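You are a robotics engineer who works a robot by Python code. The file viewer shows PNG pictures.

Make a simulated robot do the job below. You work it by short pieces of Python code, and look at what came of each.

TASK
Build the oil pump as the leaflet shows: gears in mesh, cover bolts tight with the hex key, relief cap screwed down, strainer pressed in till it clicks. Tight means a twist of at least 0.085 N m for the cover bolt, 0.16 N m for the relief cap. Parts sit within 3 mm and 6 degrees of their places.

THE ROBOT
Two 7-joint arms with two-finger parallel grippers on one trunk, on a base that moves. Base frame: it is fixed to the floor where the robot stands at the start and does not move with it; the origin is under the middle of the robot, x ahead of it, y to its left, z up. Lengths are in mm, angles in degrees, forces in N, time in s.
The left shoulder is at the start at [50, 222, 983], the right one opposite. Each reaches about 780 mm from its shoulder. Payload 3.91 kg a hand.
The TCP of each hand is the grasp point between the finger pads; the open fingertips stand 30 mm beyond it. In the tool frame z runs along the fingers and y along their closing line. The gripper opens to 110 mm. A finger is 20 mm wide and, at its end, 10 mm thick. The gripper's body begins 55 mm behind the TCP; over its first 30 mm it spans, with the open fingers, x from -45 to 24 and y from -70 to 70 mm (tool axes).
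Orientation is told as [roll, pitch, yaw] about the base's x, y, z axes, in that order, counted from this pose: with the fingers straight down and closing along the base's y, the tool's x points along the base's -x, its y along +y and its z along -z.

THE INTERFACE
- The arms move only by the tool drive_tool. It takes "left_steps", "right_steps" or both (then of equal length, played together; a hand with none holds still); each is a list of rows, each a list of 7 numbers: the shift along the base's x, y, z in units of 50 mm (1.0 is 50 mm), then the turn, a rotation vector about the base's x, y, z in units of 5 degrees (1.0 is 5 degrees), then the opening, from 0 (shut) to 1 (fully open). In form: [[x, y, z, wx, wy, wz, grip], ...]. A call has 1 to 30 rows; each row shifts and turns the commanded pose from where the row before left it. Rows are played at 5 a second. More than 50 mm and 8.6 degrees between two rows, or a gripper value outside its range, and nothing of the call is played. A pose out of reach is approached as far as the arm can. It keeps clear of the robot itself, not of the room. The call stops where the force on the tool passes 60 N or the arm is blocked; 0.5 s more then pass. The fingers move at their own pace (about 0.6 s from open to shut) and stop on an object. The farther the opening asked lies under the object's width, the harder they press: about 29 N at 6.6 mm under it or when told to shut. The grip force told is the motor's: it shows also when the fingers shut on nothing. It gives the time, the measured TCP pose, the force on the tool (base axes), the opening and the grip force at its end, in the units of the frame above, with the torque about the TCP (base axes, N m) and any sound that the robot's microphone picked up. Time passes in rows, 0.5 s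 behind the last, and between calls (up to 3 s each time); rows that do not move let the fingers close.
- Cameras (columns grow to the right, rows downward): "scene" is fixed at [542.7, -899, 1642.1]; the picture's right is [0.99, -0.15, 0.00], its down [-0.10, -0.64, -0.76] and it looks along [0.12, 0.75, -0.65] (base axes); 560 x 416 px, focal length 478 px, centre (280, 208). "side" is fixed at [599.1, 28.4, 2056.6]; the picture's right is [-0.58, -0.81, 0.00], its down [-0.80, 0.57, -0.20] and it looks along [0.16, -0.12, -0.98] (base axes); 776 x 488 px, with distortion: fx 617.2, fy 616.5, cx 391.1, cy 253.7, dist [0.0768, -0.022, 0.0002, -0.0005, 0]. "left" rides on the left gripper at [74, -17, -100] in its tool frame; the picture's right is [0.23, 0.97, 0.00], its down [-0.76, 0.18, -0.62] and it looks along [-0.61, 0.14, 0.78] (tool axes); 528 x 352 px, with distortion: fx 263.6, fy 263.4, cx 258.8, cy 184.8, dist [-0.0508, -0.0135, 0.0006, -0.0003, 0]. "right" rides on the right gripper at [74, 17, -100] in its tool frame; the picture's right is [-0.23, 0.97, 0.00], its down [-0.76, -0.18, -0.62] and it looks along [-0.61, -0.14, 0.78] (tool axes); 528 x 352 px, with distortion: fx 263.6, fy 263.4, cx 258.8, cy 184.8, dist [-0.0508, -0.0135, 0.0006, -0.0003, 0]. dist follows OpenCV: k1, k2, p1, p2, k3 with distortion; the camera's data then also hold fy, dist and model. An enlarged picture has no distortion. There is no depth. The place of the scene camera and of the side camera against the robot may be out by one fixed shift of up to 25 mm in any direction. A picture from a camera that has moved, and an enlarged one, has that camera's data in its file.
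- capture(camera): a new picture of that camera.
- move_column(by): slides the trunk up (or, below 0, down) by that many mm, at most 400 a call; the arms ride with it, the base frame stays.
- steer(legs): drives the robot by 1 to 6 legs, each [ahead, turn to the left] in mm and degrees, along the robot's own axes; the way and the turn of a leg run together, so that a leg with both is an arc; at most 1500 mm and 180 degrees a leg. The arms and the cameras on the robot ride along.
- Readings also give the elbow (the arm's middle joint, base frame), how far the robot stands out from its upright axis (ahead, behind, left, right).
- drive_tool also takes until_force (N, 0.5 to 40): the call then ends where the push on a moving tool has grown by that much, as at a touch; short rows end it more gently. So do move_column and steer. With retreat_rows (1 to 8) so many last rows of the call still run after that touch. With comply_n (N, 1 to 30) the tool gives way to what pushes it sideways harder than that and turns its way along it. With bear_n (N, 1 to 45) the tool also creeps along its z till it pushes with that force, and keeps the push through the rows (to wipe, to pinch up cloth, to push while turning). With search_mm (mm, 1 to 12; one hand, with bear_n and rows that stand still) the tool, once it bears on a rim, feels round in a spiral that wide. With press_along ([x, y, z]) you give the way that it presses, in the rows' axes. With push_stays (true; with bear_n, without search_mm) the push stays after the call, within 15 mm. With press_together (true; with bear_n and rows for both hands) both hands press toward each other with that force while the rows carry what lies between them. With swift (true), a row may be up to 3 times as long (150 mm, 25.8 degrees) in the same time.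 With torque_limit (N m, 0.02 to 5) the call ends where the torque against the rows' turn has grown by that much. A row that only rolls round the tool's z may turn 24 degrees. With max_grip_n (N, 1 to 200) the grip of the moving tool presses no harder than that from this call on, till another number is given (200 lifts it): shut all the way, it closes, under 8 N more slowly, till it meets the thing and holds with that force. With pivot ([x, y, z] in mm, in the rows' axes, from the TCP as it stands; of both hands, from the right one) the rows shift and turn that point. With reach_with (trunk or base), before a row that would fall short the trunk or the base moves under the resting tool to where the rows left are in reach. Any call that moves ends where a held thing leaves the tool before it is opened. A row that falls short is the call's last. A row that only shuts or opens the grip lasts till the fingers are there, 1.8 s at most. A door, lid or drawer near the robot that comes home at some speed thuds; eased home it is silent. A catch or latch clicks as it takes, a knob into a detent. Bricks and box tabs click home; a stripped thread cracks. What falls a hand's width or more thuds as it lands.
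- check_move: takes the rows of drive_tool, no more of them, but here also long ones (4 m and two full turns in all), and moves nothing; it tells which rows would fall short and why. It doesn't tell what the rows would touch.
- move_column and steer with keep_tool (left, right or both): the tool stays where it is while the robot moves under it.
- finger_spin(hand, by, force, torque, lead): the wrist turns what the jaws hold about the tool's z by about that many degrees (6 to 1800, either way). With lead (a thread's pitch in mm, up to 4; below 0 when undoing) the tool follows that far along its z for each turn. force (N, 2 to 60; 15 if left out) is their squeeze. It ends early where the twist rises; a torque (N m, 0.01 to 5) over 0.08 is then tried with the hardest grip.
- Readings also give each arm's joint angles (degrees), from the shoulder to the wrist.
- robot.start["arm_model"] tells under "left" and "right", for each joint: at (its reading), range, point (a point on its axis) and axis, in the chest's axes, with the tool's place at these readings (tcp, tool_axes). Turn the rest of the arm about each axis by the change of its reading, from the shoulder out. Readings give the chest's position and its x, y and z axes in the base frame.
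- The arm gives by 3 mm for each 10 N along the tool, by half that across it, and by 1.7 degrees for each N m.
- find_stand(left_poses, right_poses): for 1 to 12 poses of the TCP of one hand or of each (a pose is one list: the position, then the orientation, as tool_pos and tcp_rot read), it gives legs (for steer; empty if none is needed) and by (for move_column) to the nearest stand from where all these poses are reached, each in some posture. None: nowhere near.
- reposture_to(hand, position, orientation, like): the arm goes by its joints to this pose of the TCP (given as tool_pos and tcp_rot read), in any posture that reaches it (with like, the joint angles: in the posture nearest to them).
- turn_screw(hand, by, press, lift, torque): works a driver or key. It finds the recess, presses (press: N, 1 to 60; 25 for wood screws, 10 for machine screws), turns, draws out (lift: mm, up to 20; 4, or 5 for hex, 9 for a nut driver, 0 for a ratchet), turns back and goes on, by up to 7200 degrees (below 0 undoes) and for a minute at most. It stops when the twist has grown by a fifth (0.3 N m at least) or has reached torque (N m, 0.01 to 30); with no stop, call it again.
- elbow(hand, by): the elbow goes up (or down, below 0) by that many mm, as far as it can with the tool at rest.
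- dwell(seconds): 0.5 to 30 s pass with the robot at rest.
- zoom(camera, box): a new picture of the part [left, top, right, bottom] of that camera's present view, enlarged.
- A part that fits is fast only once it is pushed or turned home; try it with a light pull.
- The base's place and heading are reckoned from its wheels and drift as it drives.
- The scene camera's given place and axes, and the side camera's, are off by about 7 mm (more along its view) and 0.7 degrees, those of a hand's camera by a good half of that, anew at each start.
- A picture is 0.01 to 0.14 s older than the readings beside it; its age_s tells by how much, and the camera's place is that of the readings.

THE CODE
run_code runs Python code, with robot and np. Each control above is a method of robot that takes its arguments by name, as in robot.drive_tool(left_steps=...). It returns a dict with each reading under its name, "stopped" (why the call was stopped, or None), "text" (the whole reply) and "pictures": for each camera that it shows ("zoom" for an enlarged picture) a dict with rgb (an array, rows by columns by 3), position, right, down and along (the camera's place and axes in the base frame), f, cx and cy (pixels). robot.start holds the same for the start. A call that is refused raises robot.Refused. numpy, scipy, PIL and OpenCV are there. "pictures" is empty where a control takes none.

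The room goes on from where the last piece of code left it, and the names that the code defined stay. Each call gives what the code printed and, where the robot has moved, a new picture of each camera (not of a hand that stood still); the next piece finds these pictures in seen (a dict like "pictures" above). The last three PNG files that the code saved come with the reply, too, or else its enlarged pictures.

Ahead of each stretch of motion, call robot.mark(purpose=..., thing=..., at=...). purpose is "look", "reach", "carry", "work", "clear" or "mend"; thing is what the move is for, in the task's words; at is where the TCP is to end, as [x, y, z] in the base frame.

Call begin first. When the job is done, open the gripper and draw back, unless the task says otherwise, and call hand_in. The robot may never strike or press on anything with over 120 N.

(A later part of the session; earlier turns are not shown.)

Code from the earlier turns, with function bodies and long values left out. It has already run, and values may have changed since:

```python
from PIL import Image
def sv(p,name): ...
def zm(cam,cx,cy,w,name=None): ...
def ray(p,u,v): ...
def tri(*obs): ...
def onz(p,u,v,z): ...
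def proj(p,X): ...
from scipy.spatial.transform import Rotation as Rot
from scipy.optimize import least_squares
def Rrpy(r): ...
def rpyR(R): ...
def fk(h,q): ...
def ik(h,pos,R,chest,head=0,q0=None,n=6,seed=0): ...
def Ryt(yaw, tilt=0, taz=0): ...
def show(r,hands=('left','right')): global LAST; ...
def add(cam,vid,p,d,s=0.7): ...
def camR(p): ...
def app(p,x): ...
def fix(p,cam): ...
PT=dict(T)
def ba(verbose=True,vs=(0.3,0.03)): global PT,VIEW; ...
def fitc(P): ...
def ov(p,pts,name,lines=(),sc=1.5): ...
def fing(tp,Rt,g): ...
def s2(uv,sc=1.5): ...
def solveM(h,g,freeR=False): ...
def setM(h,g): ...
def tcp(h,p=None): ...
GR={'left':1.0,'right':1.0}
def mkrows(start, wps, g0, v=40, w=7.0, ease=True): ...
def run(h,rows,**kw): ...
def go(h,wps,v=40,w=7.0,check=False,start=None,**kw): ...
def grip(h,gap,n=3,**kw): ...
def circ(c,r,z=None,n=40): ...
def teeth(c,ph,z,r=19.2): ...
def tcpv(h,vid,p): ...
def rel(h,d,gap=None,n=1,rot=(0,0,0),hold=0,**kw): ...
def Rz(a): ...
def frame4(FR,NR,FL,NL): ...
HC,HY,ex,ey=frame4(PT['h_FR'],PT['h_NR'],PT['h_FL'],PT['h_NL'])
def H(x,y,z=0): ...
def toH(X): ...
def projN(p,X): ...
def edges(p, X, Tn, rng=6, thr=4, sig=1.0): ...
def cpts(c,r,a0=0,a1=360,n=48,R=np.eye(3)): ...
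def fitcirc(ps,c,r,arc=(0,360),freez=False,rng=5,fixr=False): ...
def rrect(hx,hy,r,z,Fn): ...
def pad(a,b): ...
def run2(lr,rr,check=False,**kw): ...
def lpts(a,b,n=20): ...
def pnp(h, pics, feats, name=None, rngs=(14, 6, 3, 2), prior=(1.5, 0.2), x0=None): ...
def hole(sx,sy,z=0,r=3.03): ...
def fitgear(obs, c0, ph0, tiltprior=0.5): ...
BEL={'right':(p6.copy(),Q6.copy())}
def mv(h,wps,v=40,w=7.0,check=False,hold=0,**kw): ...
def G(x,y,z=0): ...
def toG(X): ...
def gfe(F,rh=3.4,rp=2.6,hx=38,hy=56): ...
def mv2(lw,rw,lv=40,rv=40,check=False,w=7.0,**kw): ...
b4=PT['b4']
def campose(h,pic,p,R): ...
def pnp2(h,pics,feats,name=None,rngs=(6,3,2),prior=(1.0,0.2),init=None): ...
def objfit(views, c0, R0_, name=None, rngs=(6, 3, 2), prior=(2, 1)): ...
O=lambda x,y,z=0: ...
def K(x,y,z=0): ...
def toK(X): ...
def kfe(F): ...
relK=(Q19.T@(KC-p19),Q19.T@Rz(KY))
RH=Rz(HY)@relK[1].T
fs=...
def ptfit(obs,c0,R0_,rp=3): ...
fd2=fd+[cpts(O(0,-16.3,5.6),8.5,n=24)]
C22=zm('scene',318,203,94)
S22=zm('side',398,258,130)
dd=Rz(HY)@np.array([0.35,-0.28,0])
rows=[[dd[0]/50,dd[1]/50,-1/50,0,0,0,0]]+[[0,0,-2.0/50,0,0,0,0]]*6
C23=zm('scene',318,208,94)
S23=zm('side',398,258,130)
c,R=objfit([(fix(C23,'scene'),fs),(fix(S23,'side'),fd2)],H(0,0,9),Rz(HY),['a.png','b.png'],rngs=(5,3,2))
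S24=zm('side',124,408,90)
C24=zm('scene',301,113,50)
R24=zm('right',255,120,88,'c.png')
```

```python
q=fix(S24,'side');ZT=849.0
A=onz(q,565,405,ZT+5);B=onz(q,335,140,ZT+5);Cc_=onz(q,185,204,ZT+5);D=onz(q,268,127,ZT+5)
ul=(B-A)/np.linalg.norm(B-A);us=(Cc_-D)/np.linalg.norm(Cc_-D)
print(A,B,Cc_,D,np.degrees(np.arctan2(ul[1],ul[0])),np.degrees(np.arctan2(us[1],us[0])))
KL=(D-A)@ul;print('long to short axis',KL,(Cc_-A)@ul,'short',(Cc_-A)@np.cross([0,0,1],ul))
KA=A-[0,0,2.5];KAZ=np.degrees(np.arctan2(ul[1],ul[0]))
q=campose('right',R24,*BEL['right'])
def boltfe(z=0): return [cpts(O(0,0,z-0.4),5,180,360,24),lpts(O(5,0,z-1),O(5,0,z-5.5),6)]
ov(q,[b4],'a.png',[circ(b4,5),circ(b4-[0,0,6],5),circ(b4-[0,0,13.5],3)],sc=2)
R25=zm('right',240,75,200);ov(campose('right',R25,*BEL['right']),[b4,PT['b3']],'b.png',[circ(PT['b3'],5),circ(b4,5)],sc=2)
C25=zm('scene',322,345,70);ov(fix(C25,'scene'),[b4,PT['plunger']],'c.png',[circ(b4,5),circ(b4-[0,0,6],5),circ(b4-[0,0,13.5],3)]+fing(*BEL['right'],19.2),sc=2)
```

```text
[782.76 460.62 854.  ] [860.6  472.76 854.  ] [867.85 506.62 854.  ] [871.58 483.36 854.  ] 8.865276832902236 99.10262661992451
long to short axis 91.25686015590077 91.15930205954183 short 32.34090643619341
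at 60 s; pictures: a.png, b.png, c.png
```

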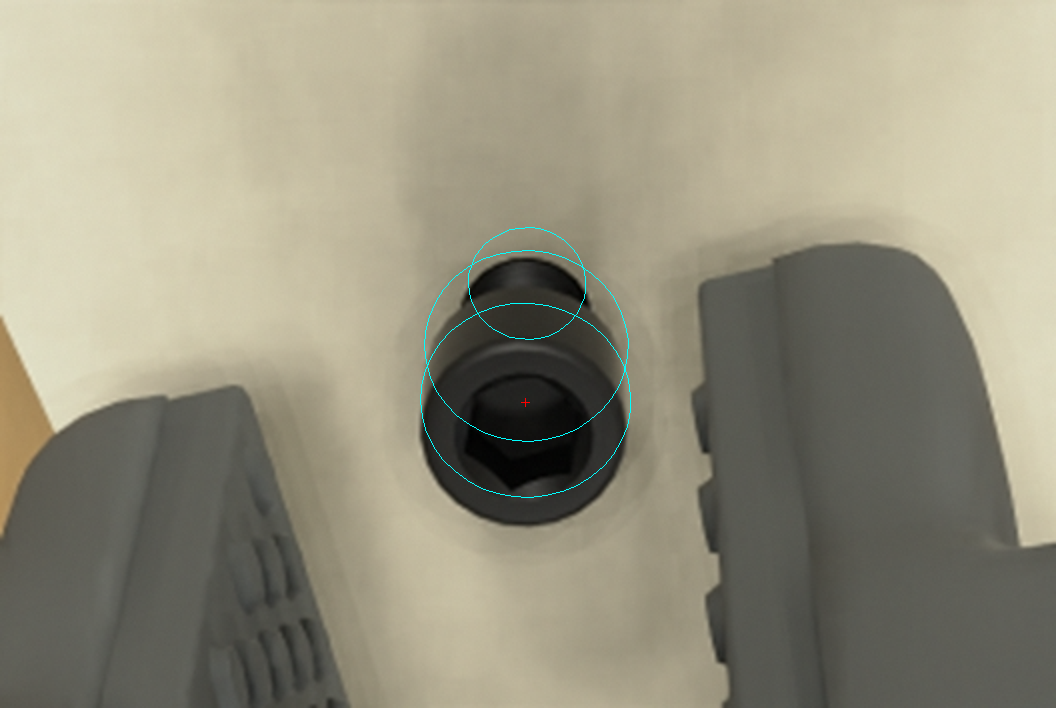

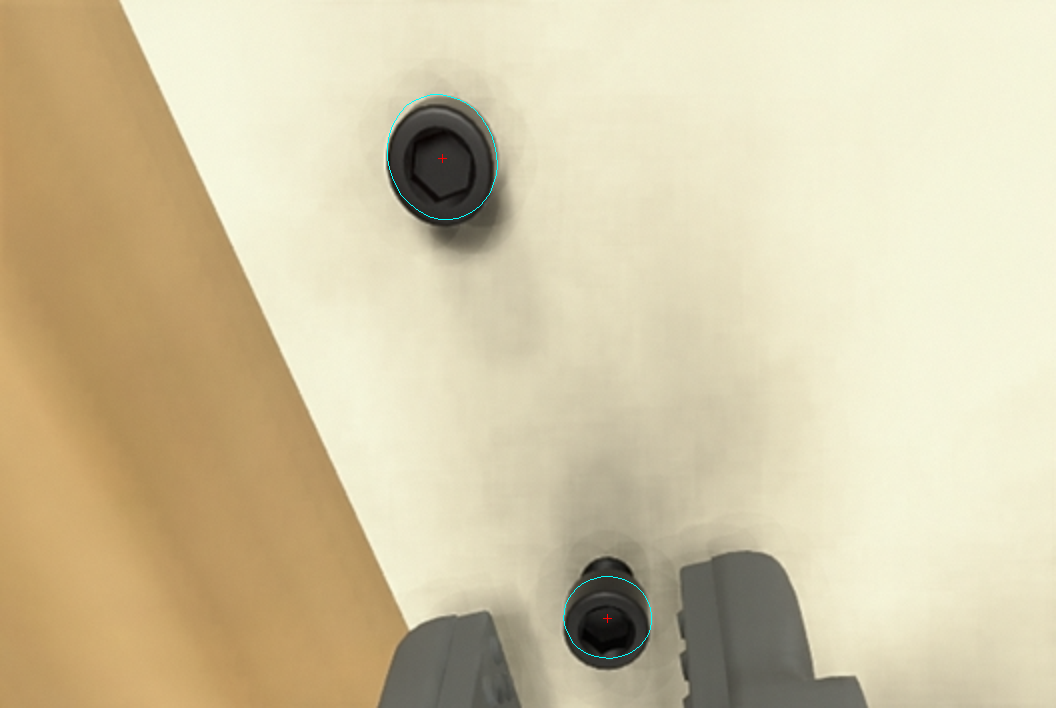

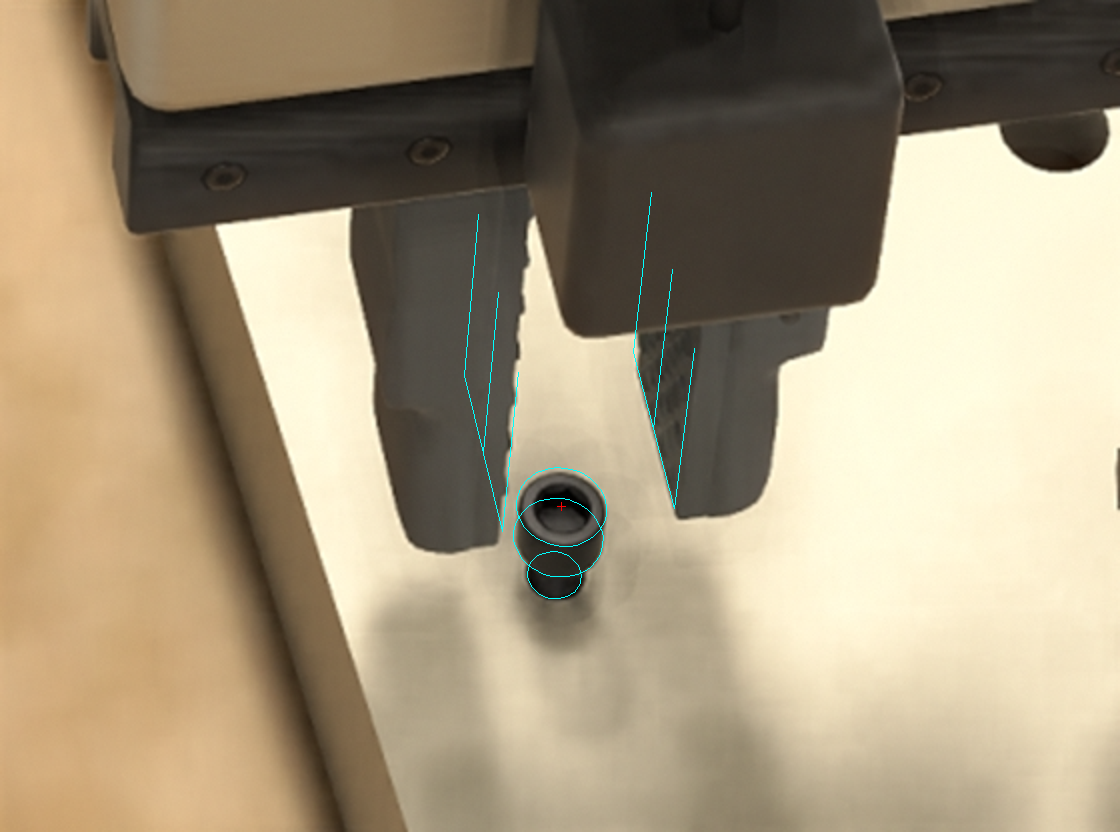

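```python
def pnpp(h,obs,ext=(),prior=(1.5,0.1),init=None):
    # obs: (hand picture, world point, uv); ext: (fixed picture, tool point, uv)
    p0,R0_=init or BEL[h]
    def pose(y): return p0+y[:3],Rot.from_rotvec(np.radians(y[3:])).as_matrix()@R0_
    def F(y):
        p,R=pose(y)
        e=[proj(campose(h,q,p,R),X)-uv for q,X,uv in obs]+[proj(q,p+R@np.array(X))-uv for q,X,uv in ext]
        return np.r_[np.concatenate(e),y[:3]/prior[0],y[3:]/prior[1]]
    s=least_squares(F,np.zeros(6));print('pnpp',s.x,'res',s.fun[:-6].round(1));return pose(s.x)
p,Q=pnpp('right',[(R25,PT['b3'],s2((443,165),2)),(R25,b4,s2((607,631),2)),(R24,b4,s2((524,435),2))],[(fix(C25,'scene'),[-9.65,9.6,30],s2((677,517),2))])
BEL['right']=(p,Q)
cK=c.copy()
BEL['left']=(cK-Rz(HY)@relK[1].T@relK[0]+np.array([0,-0.7,-1.7]),RH)
pL=BEL['left'][0]
RKey=Ryt(KAZ+180);gk=KA+ul*20;gk[2]=ZT+0.8+31.7
print(gk)
lw=[(pL+[0,12,28],None,88),(pL+[5,90,55],Ryt(110,32,-70),70),(gk+[-10,-70,70],Ryt(KAZ+172,4,-10),24),(gk+[0,0,40],RKey,20),(gk+[0,0,16],RKey,20)]
rw=[(b4+[0,0,26.7],Ryt(-90),16)]
GR['left']=88/110
mv2(lw,rw,lv=[18,35,45,25,12],rv=6,check=True)
```

```text
pnpp [ 0.15  0.26 -2.65  0.02  0.02  0.1 ] res [-1.7  1.1  0.   0.2 -0.  -0.8 -2.  -0.2]
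[802.52 463.7  881.5 ]
22 every row is in reach
at 60 s; pictures: scene, side
```

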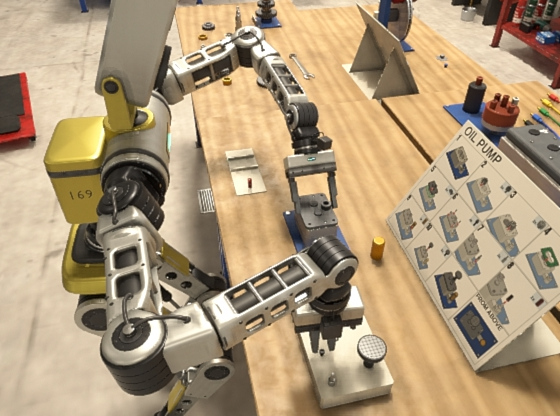

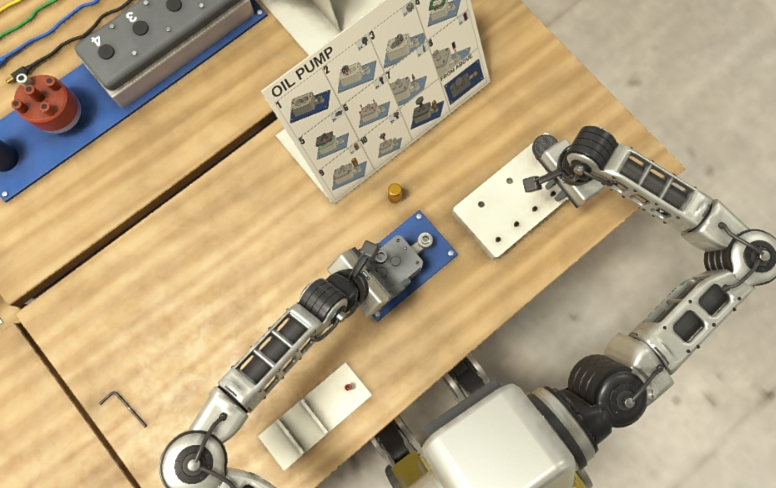

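```python
robot.mark(purpose='clear',thing='cover',at=list(pL+[0,12,28]))
run('left',[[0,0.7/50,1.7/50,0,0,0,88/110],[0,0,0,0,0,0,88/110]])
BEL['left']=(pL+[0,0.7,1.7],RH)
robot.mark(purpose='reach',thing='cover bolt',at=list(b4+[0,0,26.7]))
mv2(lw,rw,lv=[18,35,45,25,12],rv=6)
R26=zm('right',255,130,88);R27=zm('right',240,85,200);ov(campose('right',R27,*BEL['right']),[b4,PT['b3']],'a.png',[circ(PT['b3'],5),circ(b4,5)],sc=2)
L26=zm('left',275,90,260);ov(campose('left',L26,*BEL['left']),[A,B,Cc_,D],'b.png',sc=2)
S26=zm('side',390,268,100,'c.png')
```

```text
left [754.8, -65.0, 943.4] [-0.3, 40.3, 94.2] F [0.1, -1.0, 0.6] T [0.0, -0.02, -0.04] gap 87.8 0.0 q [104.0, 24.0, -106.0, 103.0, -69.0, 38.0, -16.0]
  > left joints allow a turn about the tool's z of: [160.0, -260.0]
left [799.7, 463.6, 895.6] [-0.5, 0.4, -171.2] F [0.3, -0.4, -0.5] T [0.02, -0.01, -0.01] gap 20.0 0.1 q [113.0, 65.0, -123.0, 78.0, -79.0, 80.0, 18.0]
right [693.4, -428.6, 923.2] [0.1, 0.0, -90.2] F [0.2, -0.6, 0.4] T [0.0, 0.01, -0.02] gap 16.4 0.0 q [110.0, 87.0, -105.0, 109.0, -88.0, 94.0, -68.0]
  > left joints allow a turn about the tool's z of: [190.0, -150.0]
  > right joints allow a turn about the tool's z of: [240.0, -100.0]
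   aim [802.52 463.7  897.5 ] cam [800.22 461.8  895.77]
   aim [ 694.36 -425.54  918.93] cam [ 693.59 -425.99  922.1 ]
at 65 s; pictures: scene, right, left, side, a.png, b.png, c.png
```

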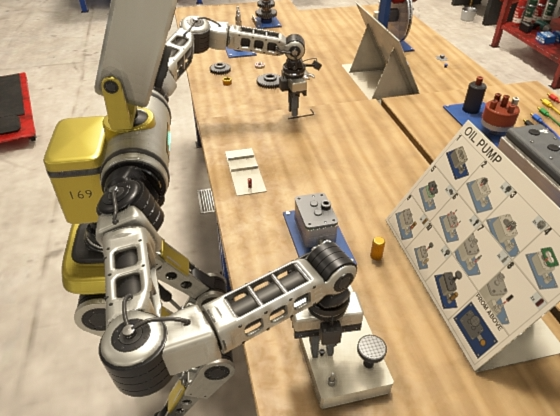

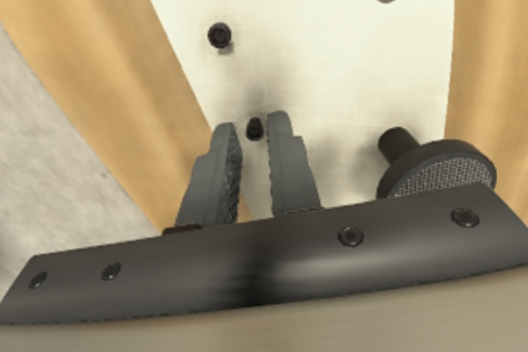

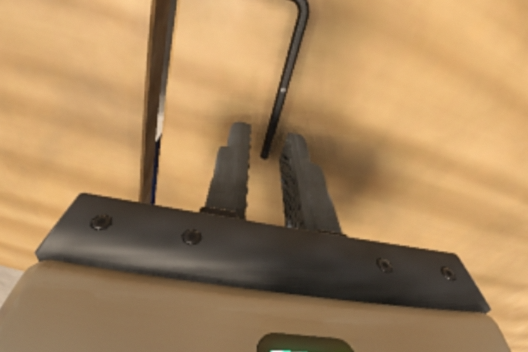

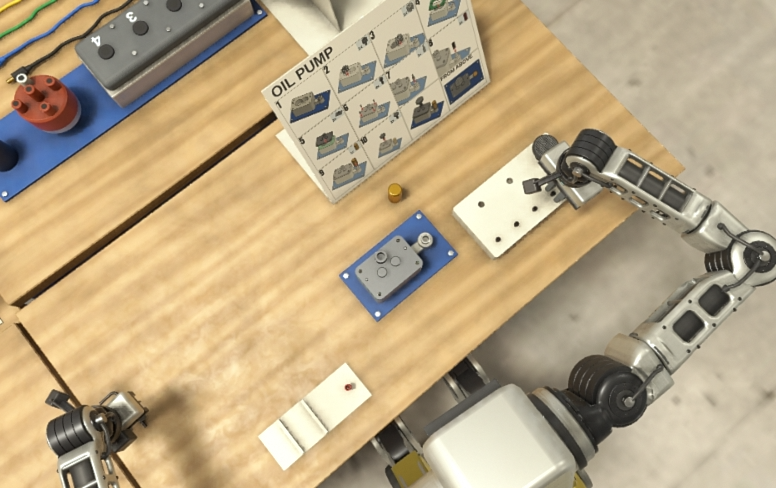

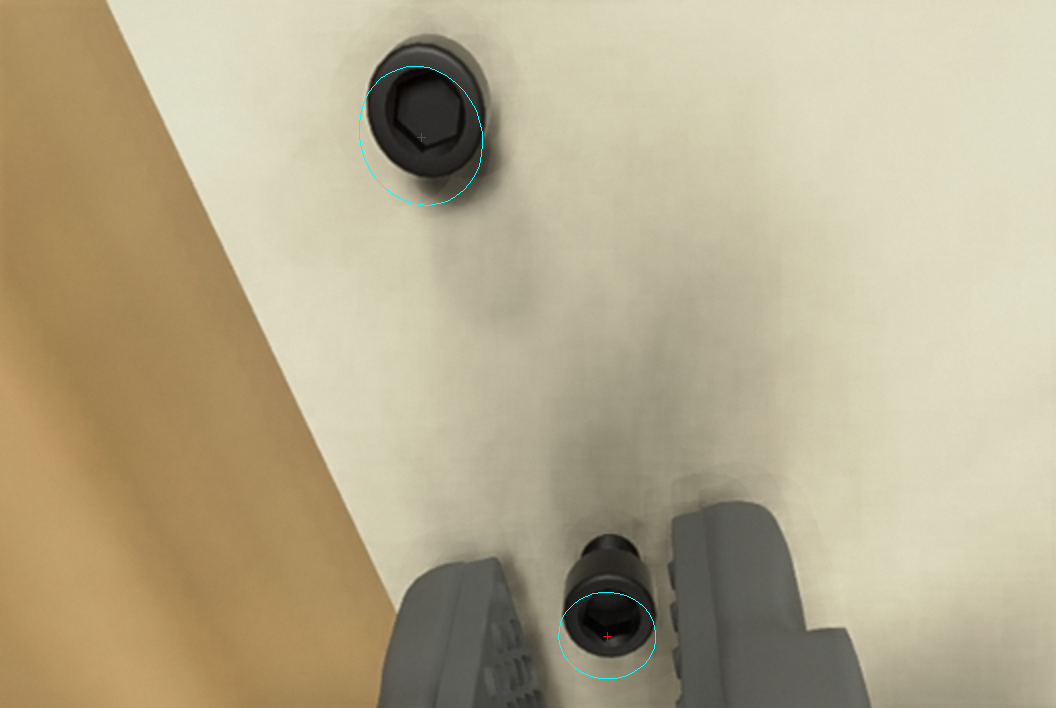

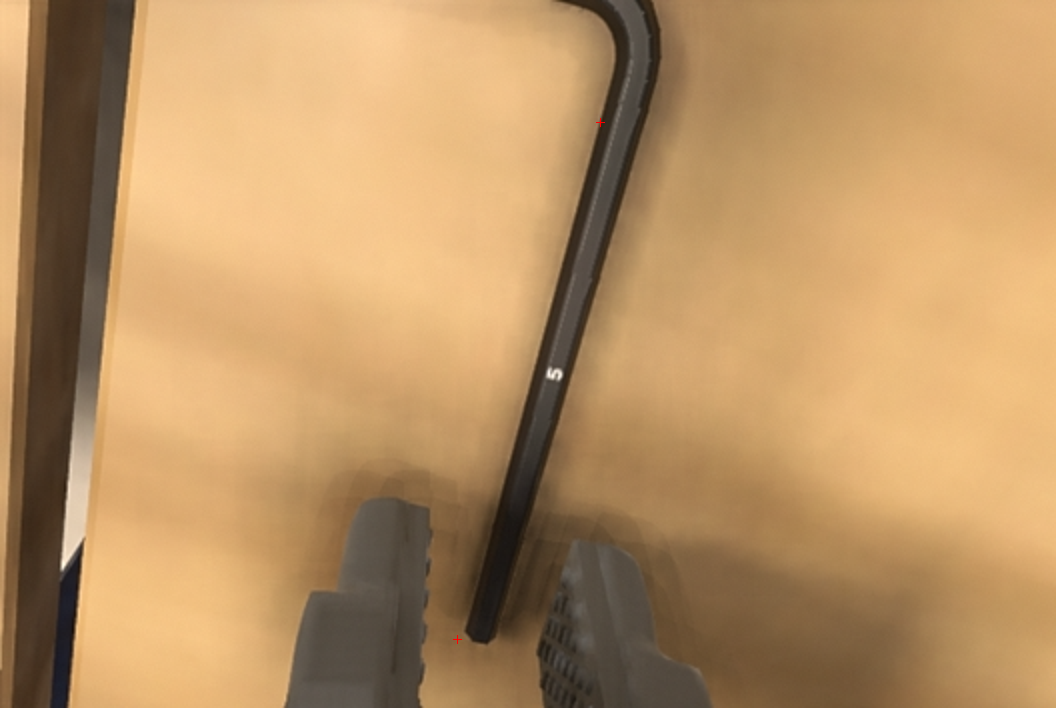

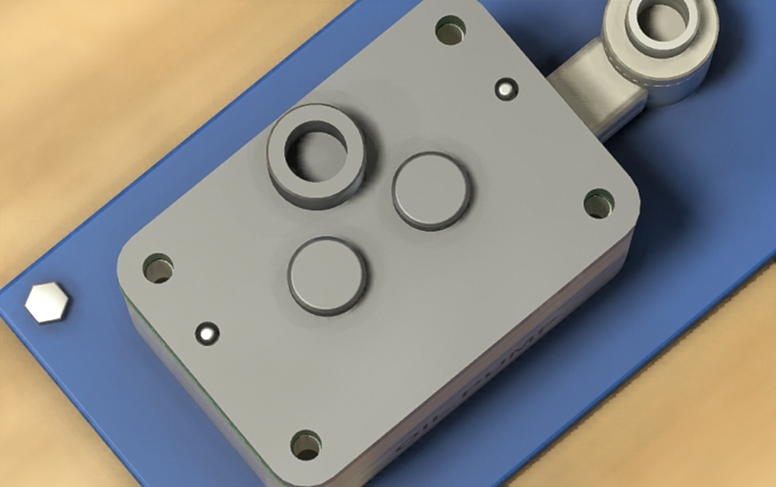

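```python
C27=zm('scene',322,348,70)
p,Q=pnpp('right',[(R27,PT['b3'],s2((428,110),2)),(R27,b4,s2((610,617),2))],prior=(2,.1))
ov(fix(C27,'scene'),[b4],'c.png',[circ(b4,5)]+fing(p,Q,17.4),sc=2)
```

```text
pnpp [-0.86 -1.62  0.96  0.01  0.    0.04] res [-0.8  0.3  0.9 -0.3]
at 65 s; pictures: c.png
```

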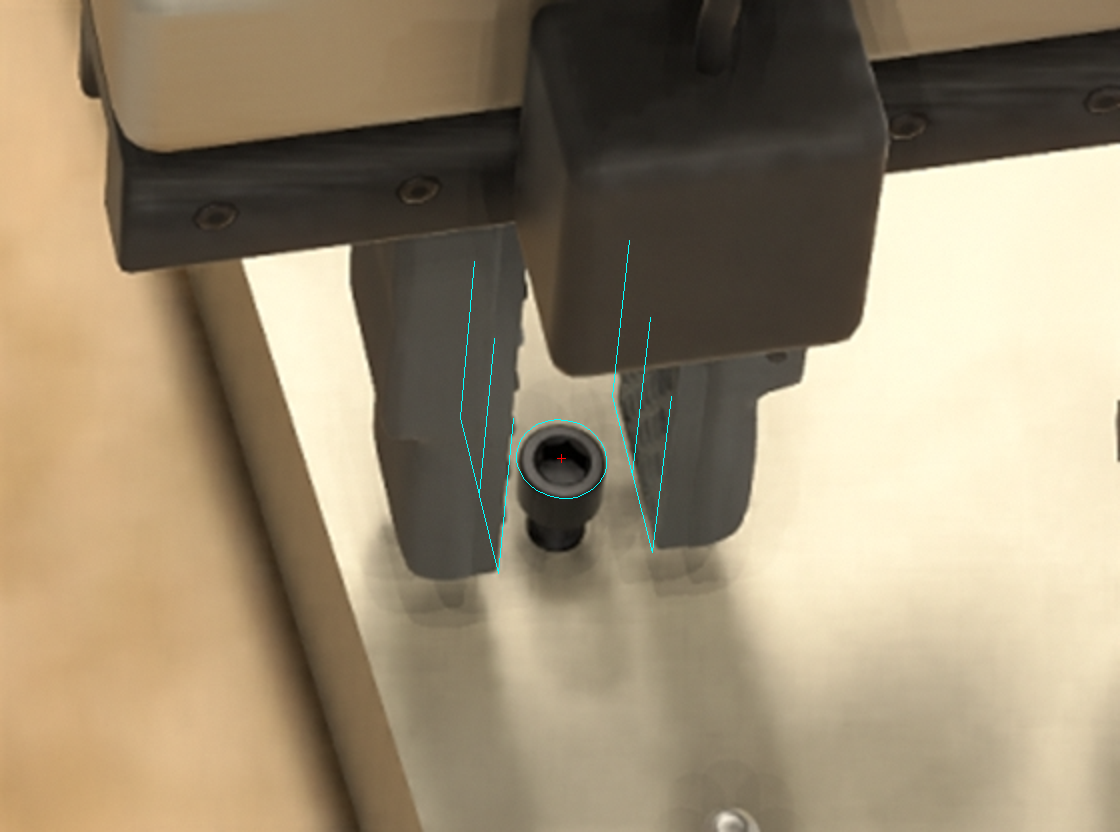

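```python
p,Q=pnpp('right',[(R27,PT['b3'],s2((428,110),2)),(R27,b4,s2((610,617),2))],[(fix(C27,'scene'),[-9.65,8.7,30],s2((657,548),2))],prior=(2,.1))
BEL['right']=(p,Q)
tg=b4+[0,0,26.2];d=tg-p;print(d)
r=run('right',[[*(d/50),0,0,0,16/110],[0,0,0,0,0,0,16/110],[0,0,0,0,0,0,0],[0,0,0,0,0,0,0]]);BEL['right']=(tg,Q)
R28=zm('right',240,85,200);ov(campose('right',R28,*BEL['right']),[b4,PT['b3']],'a.png',[circ(PT['b3'],5),circ(b4,5)],sc=2)
C28=zm('scene',322,348,70);ov(fix(C28,'scene'),[b4],'c.png',[circ(b4,5)]+fing(*BEL['right'],10.5),sc=2)
```

```text
pnpp [-0.69 -1.58  1.25  0.01 -0.    0.08] res [-1.3  0.5  0.2 -0.6 -1.6 -0.1]
[ 0.69  1.58 -1.75]
right [692.6, -428.0, 919.2] [0.2, 0.0, -90.0] F [0.1, -0.3, 0.0] T [0.0, -0.01, -0.01] gap 8.7 29.5 q [110.0, 87.0, -105.0, 109.0, -88.0, 94.0, -68.0]
  > right joints allow a turn about the tool's z of: [240.0, -100.0]
at 66 s; pictures: scene, right, side, a.png, c.png
```

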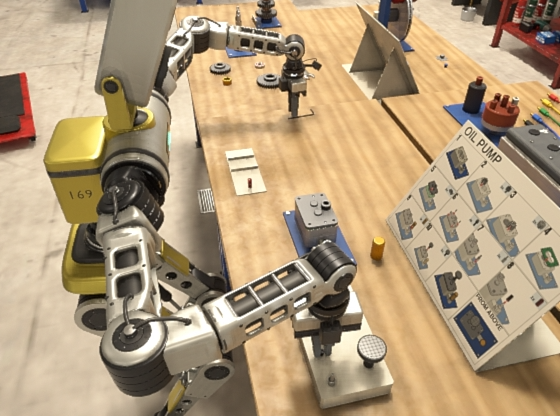

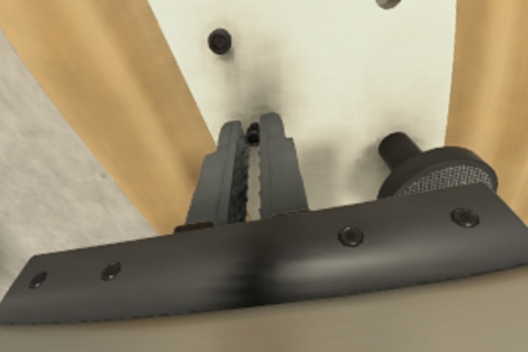

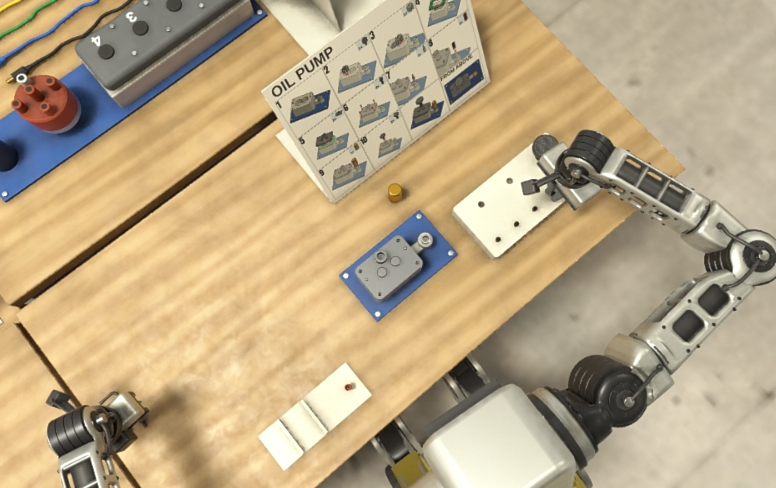

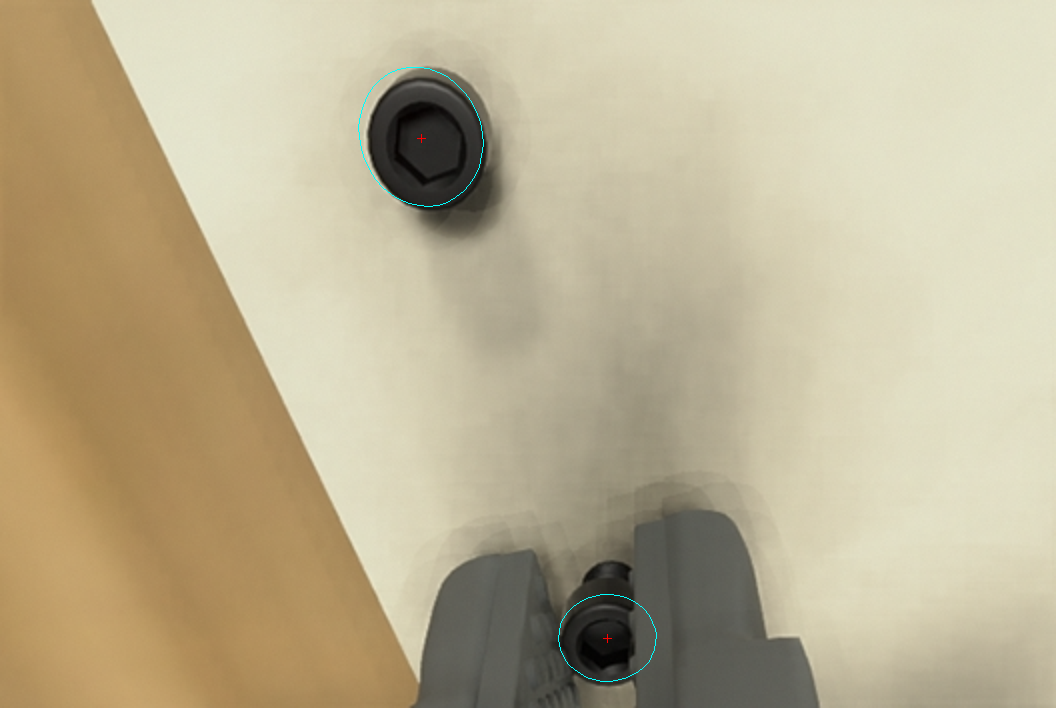

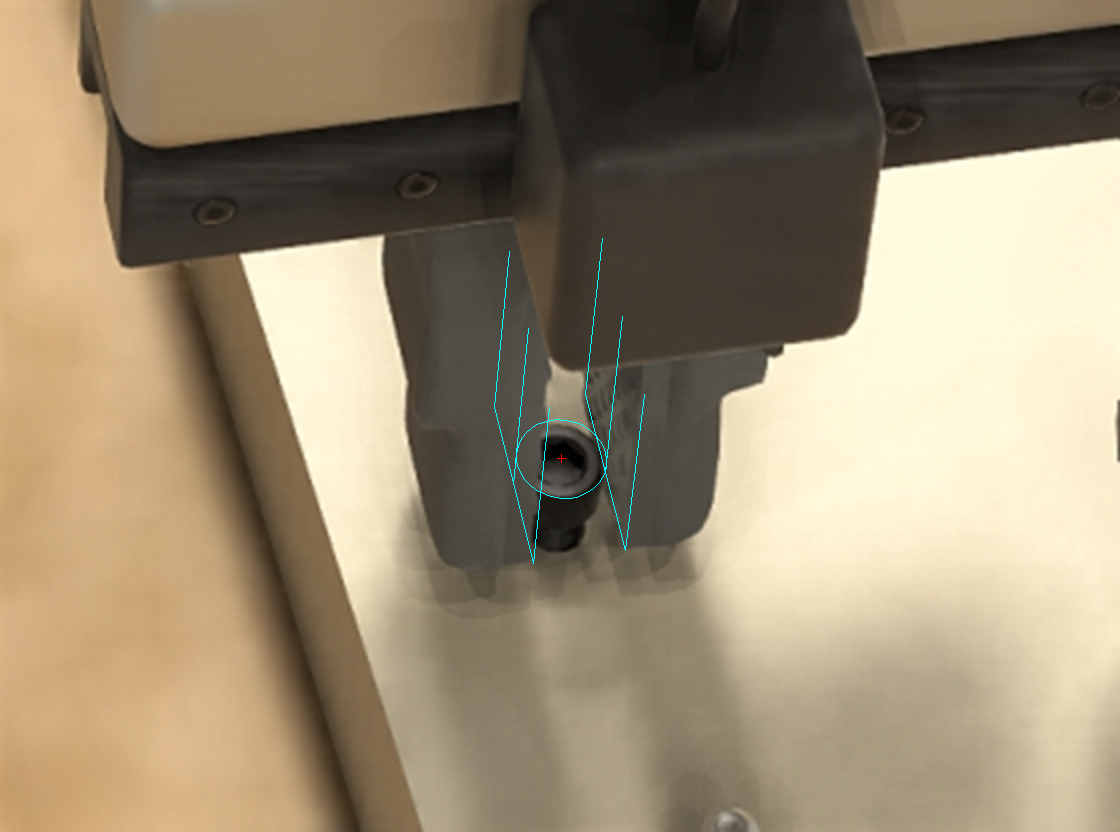

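```python
p,Q=pnpp('right',[(R28,PT['b3'],s2((430,144),2)),(R28,b4,s2((606,644),2))],[(fix(C28,'scene'),[-9.65,4.9,30],s2((622,547),2))],prior=(2,.1))
BEL['right']=(p,Q);offb=b4-p;print(offb)
ZC=9.3
CVo=np.array([-0.4,-0.1])
def CV(x,y,z=0): return H(x+CVo[0],y+CVo[1],ZC+z)
def carry_bolt(sx,sy,L=26,gap=6):
    p=BEL['right'][0];tg=H(28*sx,46*sy,ZC+gap+L)-offb
    robot.mark(purpose='carry',thing='cover bolt',at=list(tg))
    u=(tg-p)*[1,1,0];u/=np.linalg.norm(u)
    a=p+u*45;a[2]=985;b=tg-u*30;b[2]=992
    return mv('right',[(p+[0,0,22],None,None),(a,None,None),(b,None,None),(tg+[0,0,6],None,None),(tg,None,None)],v=[14,32,45,22,10])
carry_bolt(1,-1)
R29=zm('right',235,90,260,'a.png');G29=zm('right',254,118,88,'b.png');C29=zm('scene',325,215,80,'c.png')
```

```text
pnpp [-0.15  0.42 -0.25  0.01 -0.    0.12] res [-2.3  0.1  1.9 -0.3 -1.1 -0.5]
[  0.15  -0.42 -25.95]
right [789.9, -120.3, 981.1] [0.0, -0.3, -90.2] F [0.3, 0.1, -0.4] T [-0.01, -0.02, -0.01] gap 8.7 29.1 q [111.0, 32.0, -102.0, 94.0, -73.0, 88.0, -29.0]
  > right joints allow a turn about the tool's z of: [220.0, -140.0]
   aim [ 788.51 -118.77  977.61] cam [ 789.43 -117.38  980.63]
at 69 s; pictures: scene, right, side, a.png, b.png, c.png
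```

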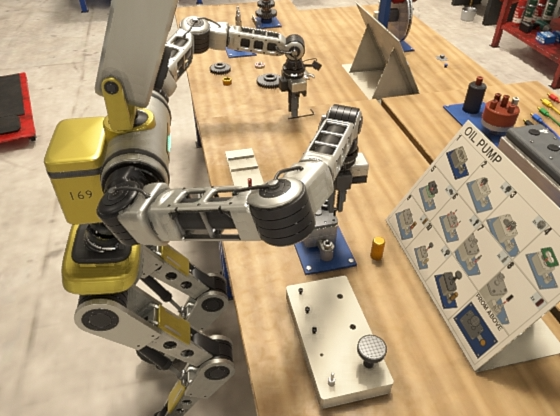

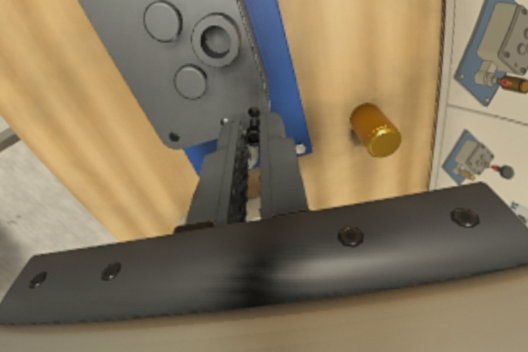

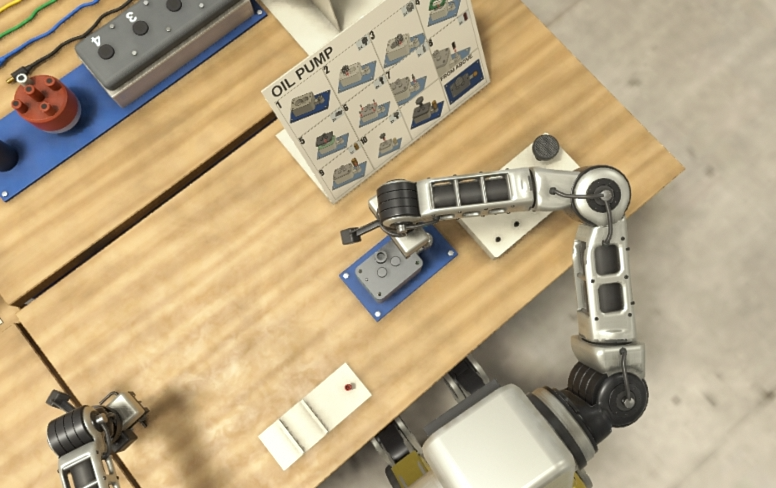

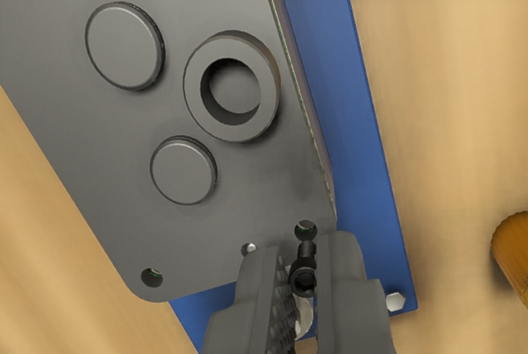

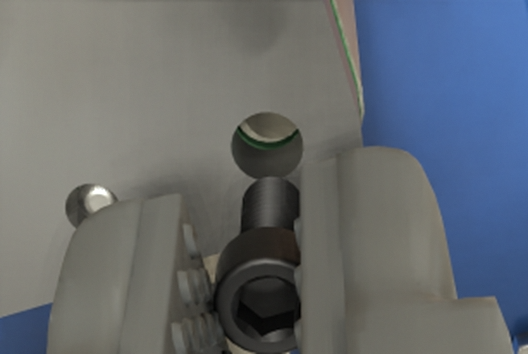

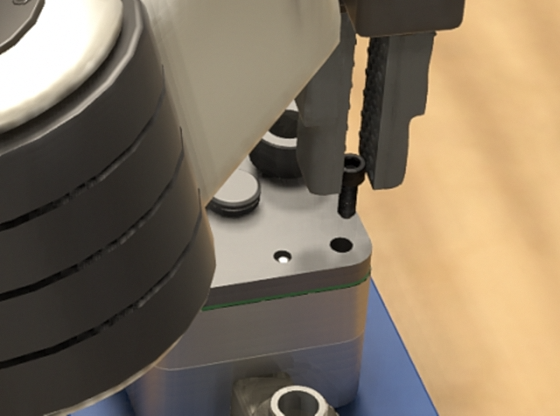

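```python
def covfe(keys):
    F={'FR':cpts(CV(28,-46),3.65,n=20),'NR':cpts(CV(-28,-46),3.65,n=20),'FL':cpts(CV(28,46),3.65,n=20),'NL':cpts(CV(-28,46),3.65,n=20),
    'pR':cpts(CV(8,-47),2.84,n=16),'pL':cpts(CV(8,47),2.84,n=16),'boss':cpts(CV(23.5,0,14),7.5,n=30),
    'kR':cpts(CV(0,-16.3,5.6),8.5,n=24),'kL':cpts(CV(0,16.3,5.6),8.5,n=24),
    'eN':lpts(CV(-38,-44),CV(-38,44),30),'eF':lpts(CV(38,-44),CV(38,44),30),'eR':lpts(CV(-26,-56),CV(26,-56),16),'eL':lpts(CV(-26,56),CV(26,56),16)}
    return [F[k] for k in keys]
p,Q=pnpp('right',[(R29,CV(-28,-46),(152,277)),(R29,CV(28,-46),(305.5,230)),(R29,CV(23.5,0,14),(230,91)),(G29,CV(28,-46),(267,145))],prior=(2,.1))
p,Q=pnp2('right',R29,covfe(['FR','NR','boss','eN']),'a.png',rngs=(3,2),init=(p,Q),prior=(1,.1))
BEL['right']=(p,Q)
def boltlines(c,L=22): return [circ(c,5),circ(c-[0,0,6],5),circ(c-[0,0,L],3)]
C29=zm('scene',334,213,40)
ov(campose('right',G29,p,Q),[],'b.png',boltlines(p+offb)+[circ(CV(28,-46),3.65)],sc=2)
ov(fix(C29,'scene'),[],'c.png',boltlines(p+offb)+[circ(CV(28,-46),3.65)],sc=2)
print(toH(p+offb))
```

```text
pnpp [ 0.21  0.02  2.26  0.    0.02 -0.01] res [-1.   0.6  0.2  0.4  0.6  0.1  0.  -0.3]
pnp [ 0.26  0.36  0.79 -0.01  0.01 -0.04] med 0.19 inl 88 / 100 tcp [ 788.98 -118.4   980.66] [ -0.02   0.01 -89.86]
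[ 28.5  -45.66  44.35]
at 69 s; pictures: a.png, b.png, c.png
```

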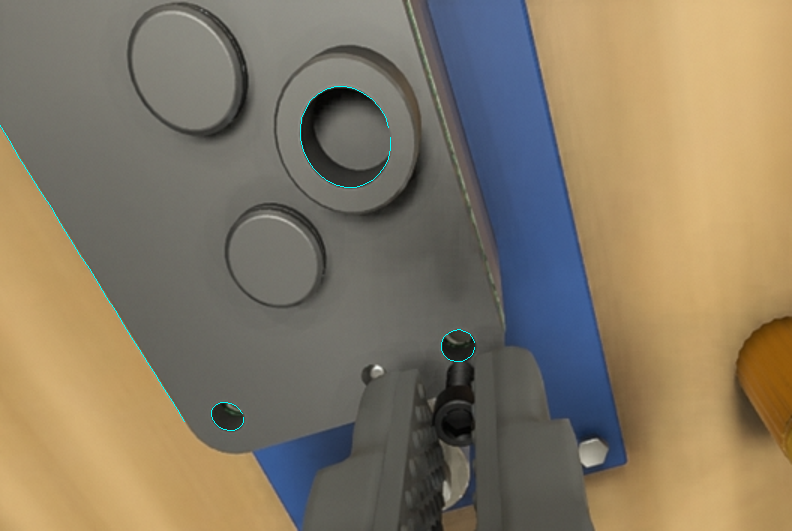

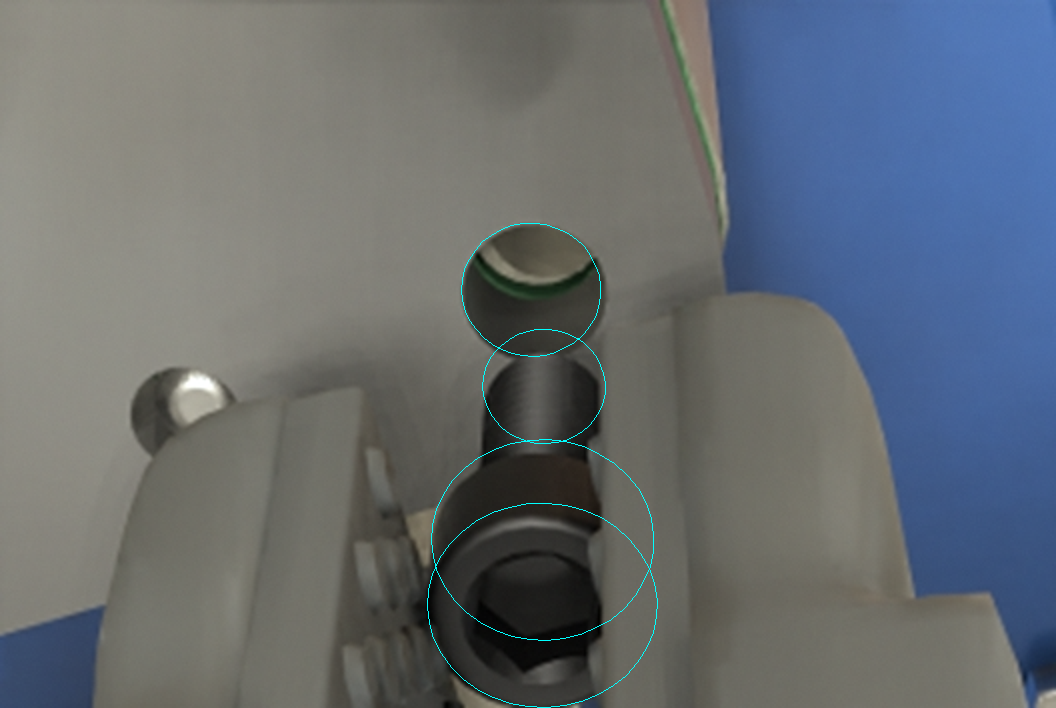

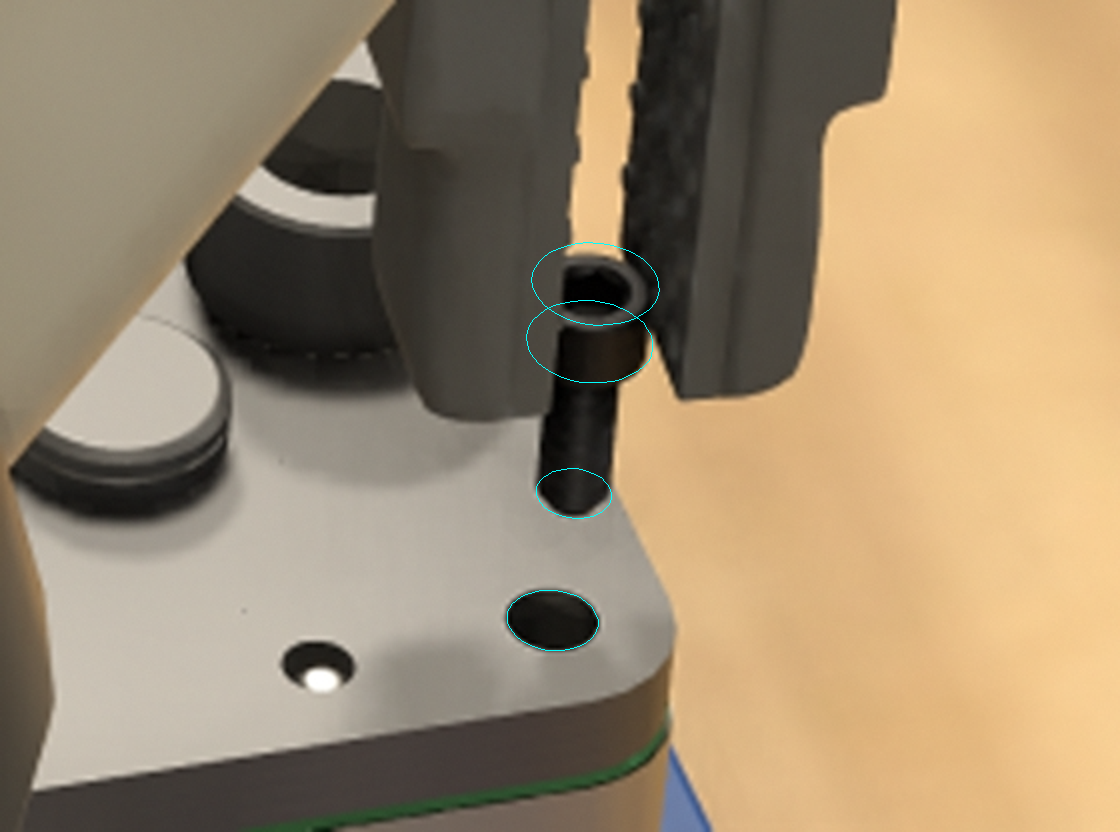

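```python
offb=offb+[0,-0.55,0]
def lower_bolt(sx,sy,extra=2.5,f=3):
    p,Q=BEL['right'];tg=H(28*sx-0.15,46*sy-0.05,22)-offb;d=tg-p;print('d',d)
    robot.mark(purpose='carry',thing='cover bolt',at=list(tg))
    rest=d[2]+3-extra;n=int(np.ceil(-rest/3.5))
    rows=[[d[0]/50,d[1]/50,-3/50,0,0,0,0]]+[[0,0,rest/n/50,0,0,0,0]]*n
    r=run('right',rows,until_force=f);BEL['right']=(tg-[0,0,1],Q);return r
r=lower_bolt(1,-1)
R30=zm('right',215,100,300)
p,Q=pnp2('right',R30,covfe(['NR','boss','eN']),'a.png',rngs=(8,4,2),prior=(1.5,.1));print('head',toH(p+offb))
C30=zm('scene',334,218,40);ov(fix(C30,'scene'),[],'c.png',boltlines(p+offb)[:2]+[circ(CV(28,-46),3.65)],sc=2)
```

```text
d [ -0.62   0.11 -22.35]
STOPPED stopped in row 8 (right hand): the force on the tool changed by as much as was asked; the commanded pose now lies on the row's line, as far along as the tool got
right [788.8, -121.2, 956.7] [0.2, -0.3, -90.2] F [2.6, 0.4, 0.4] T [-0.02, -0.06, 0.0] gap 8.7 29.2 q [109.0, 32.0, -103.0, 96.0, -75.0, 86.0, -28.0]
  > right joints allow a turn about the tool's z of: [220.0, -140.0]
  > stopped in row 8 (right hand): the force on the tool changed by as much as was asked; the commanded pose now lies on the row's line, as far along as the tool got
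pnp [ 0.69 -0.13 -0.65 -0.   -0.   -0.01] med 0.03 inl 72 / 80 tcp [ 789.06 -118.41  956.66] [ -0.02   0.01 -89.86]
head [ 28.53 -46.23  20.35]
at 71 s; pictures: scene, right, side, a.png, c.png
```

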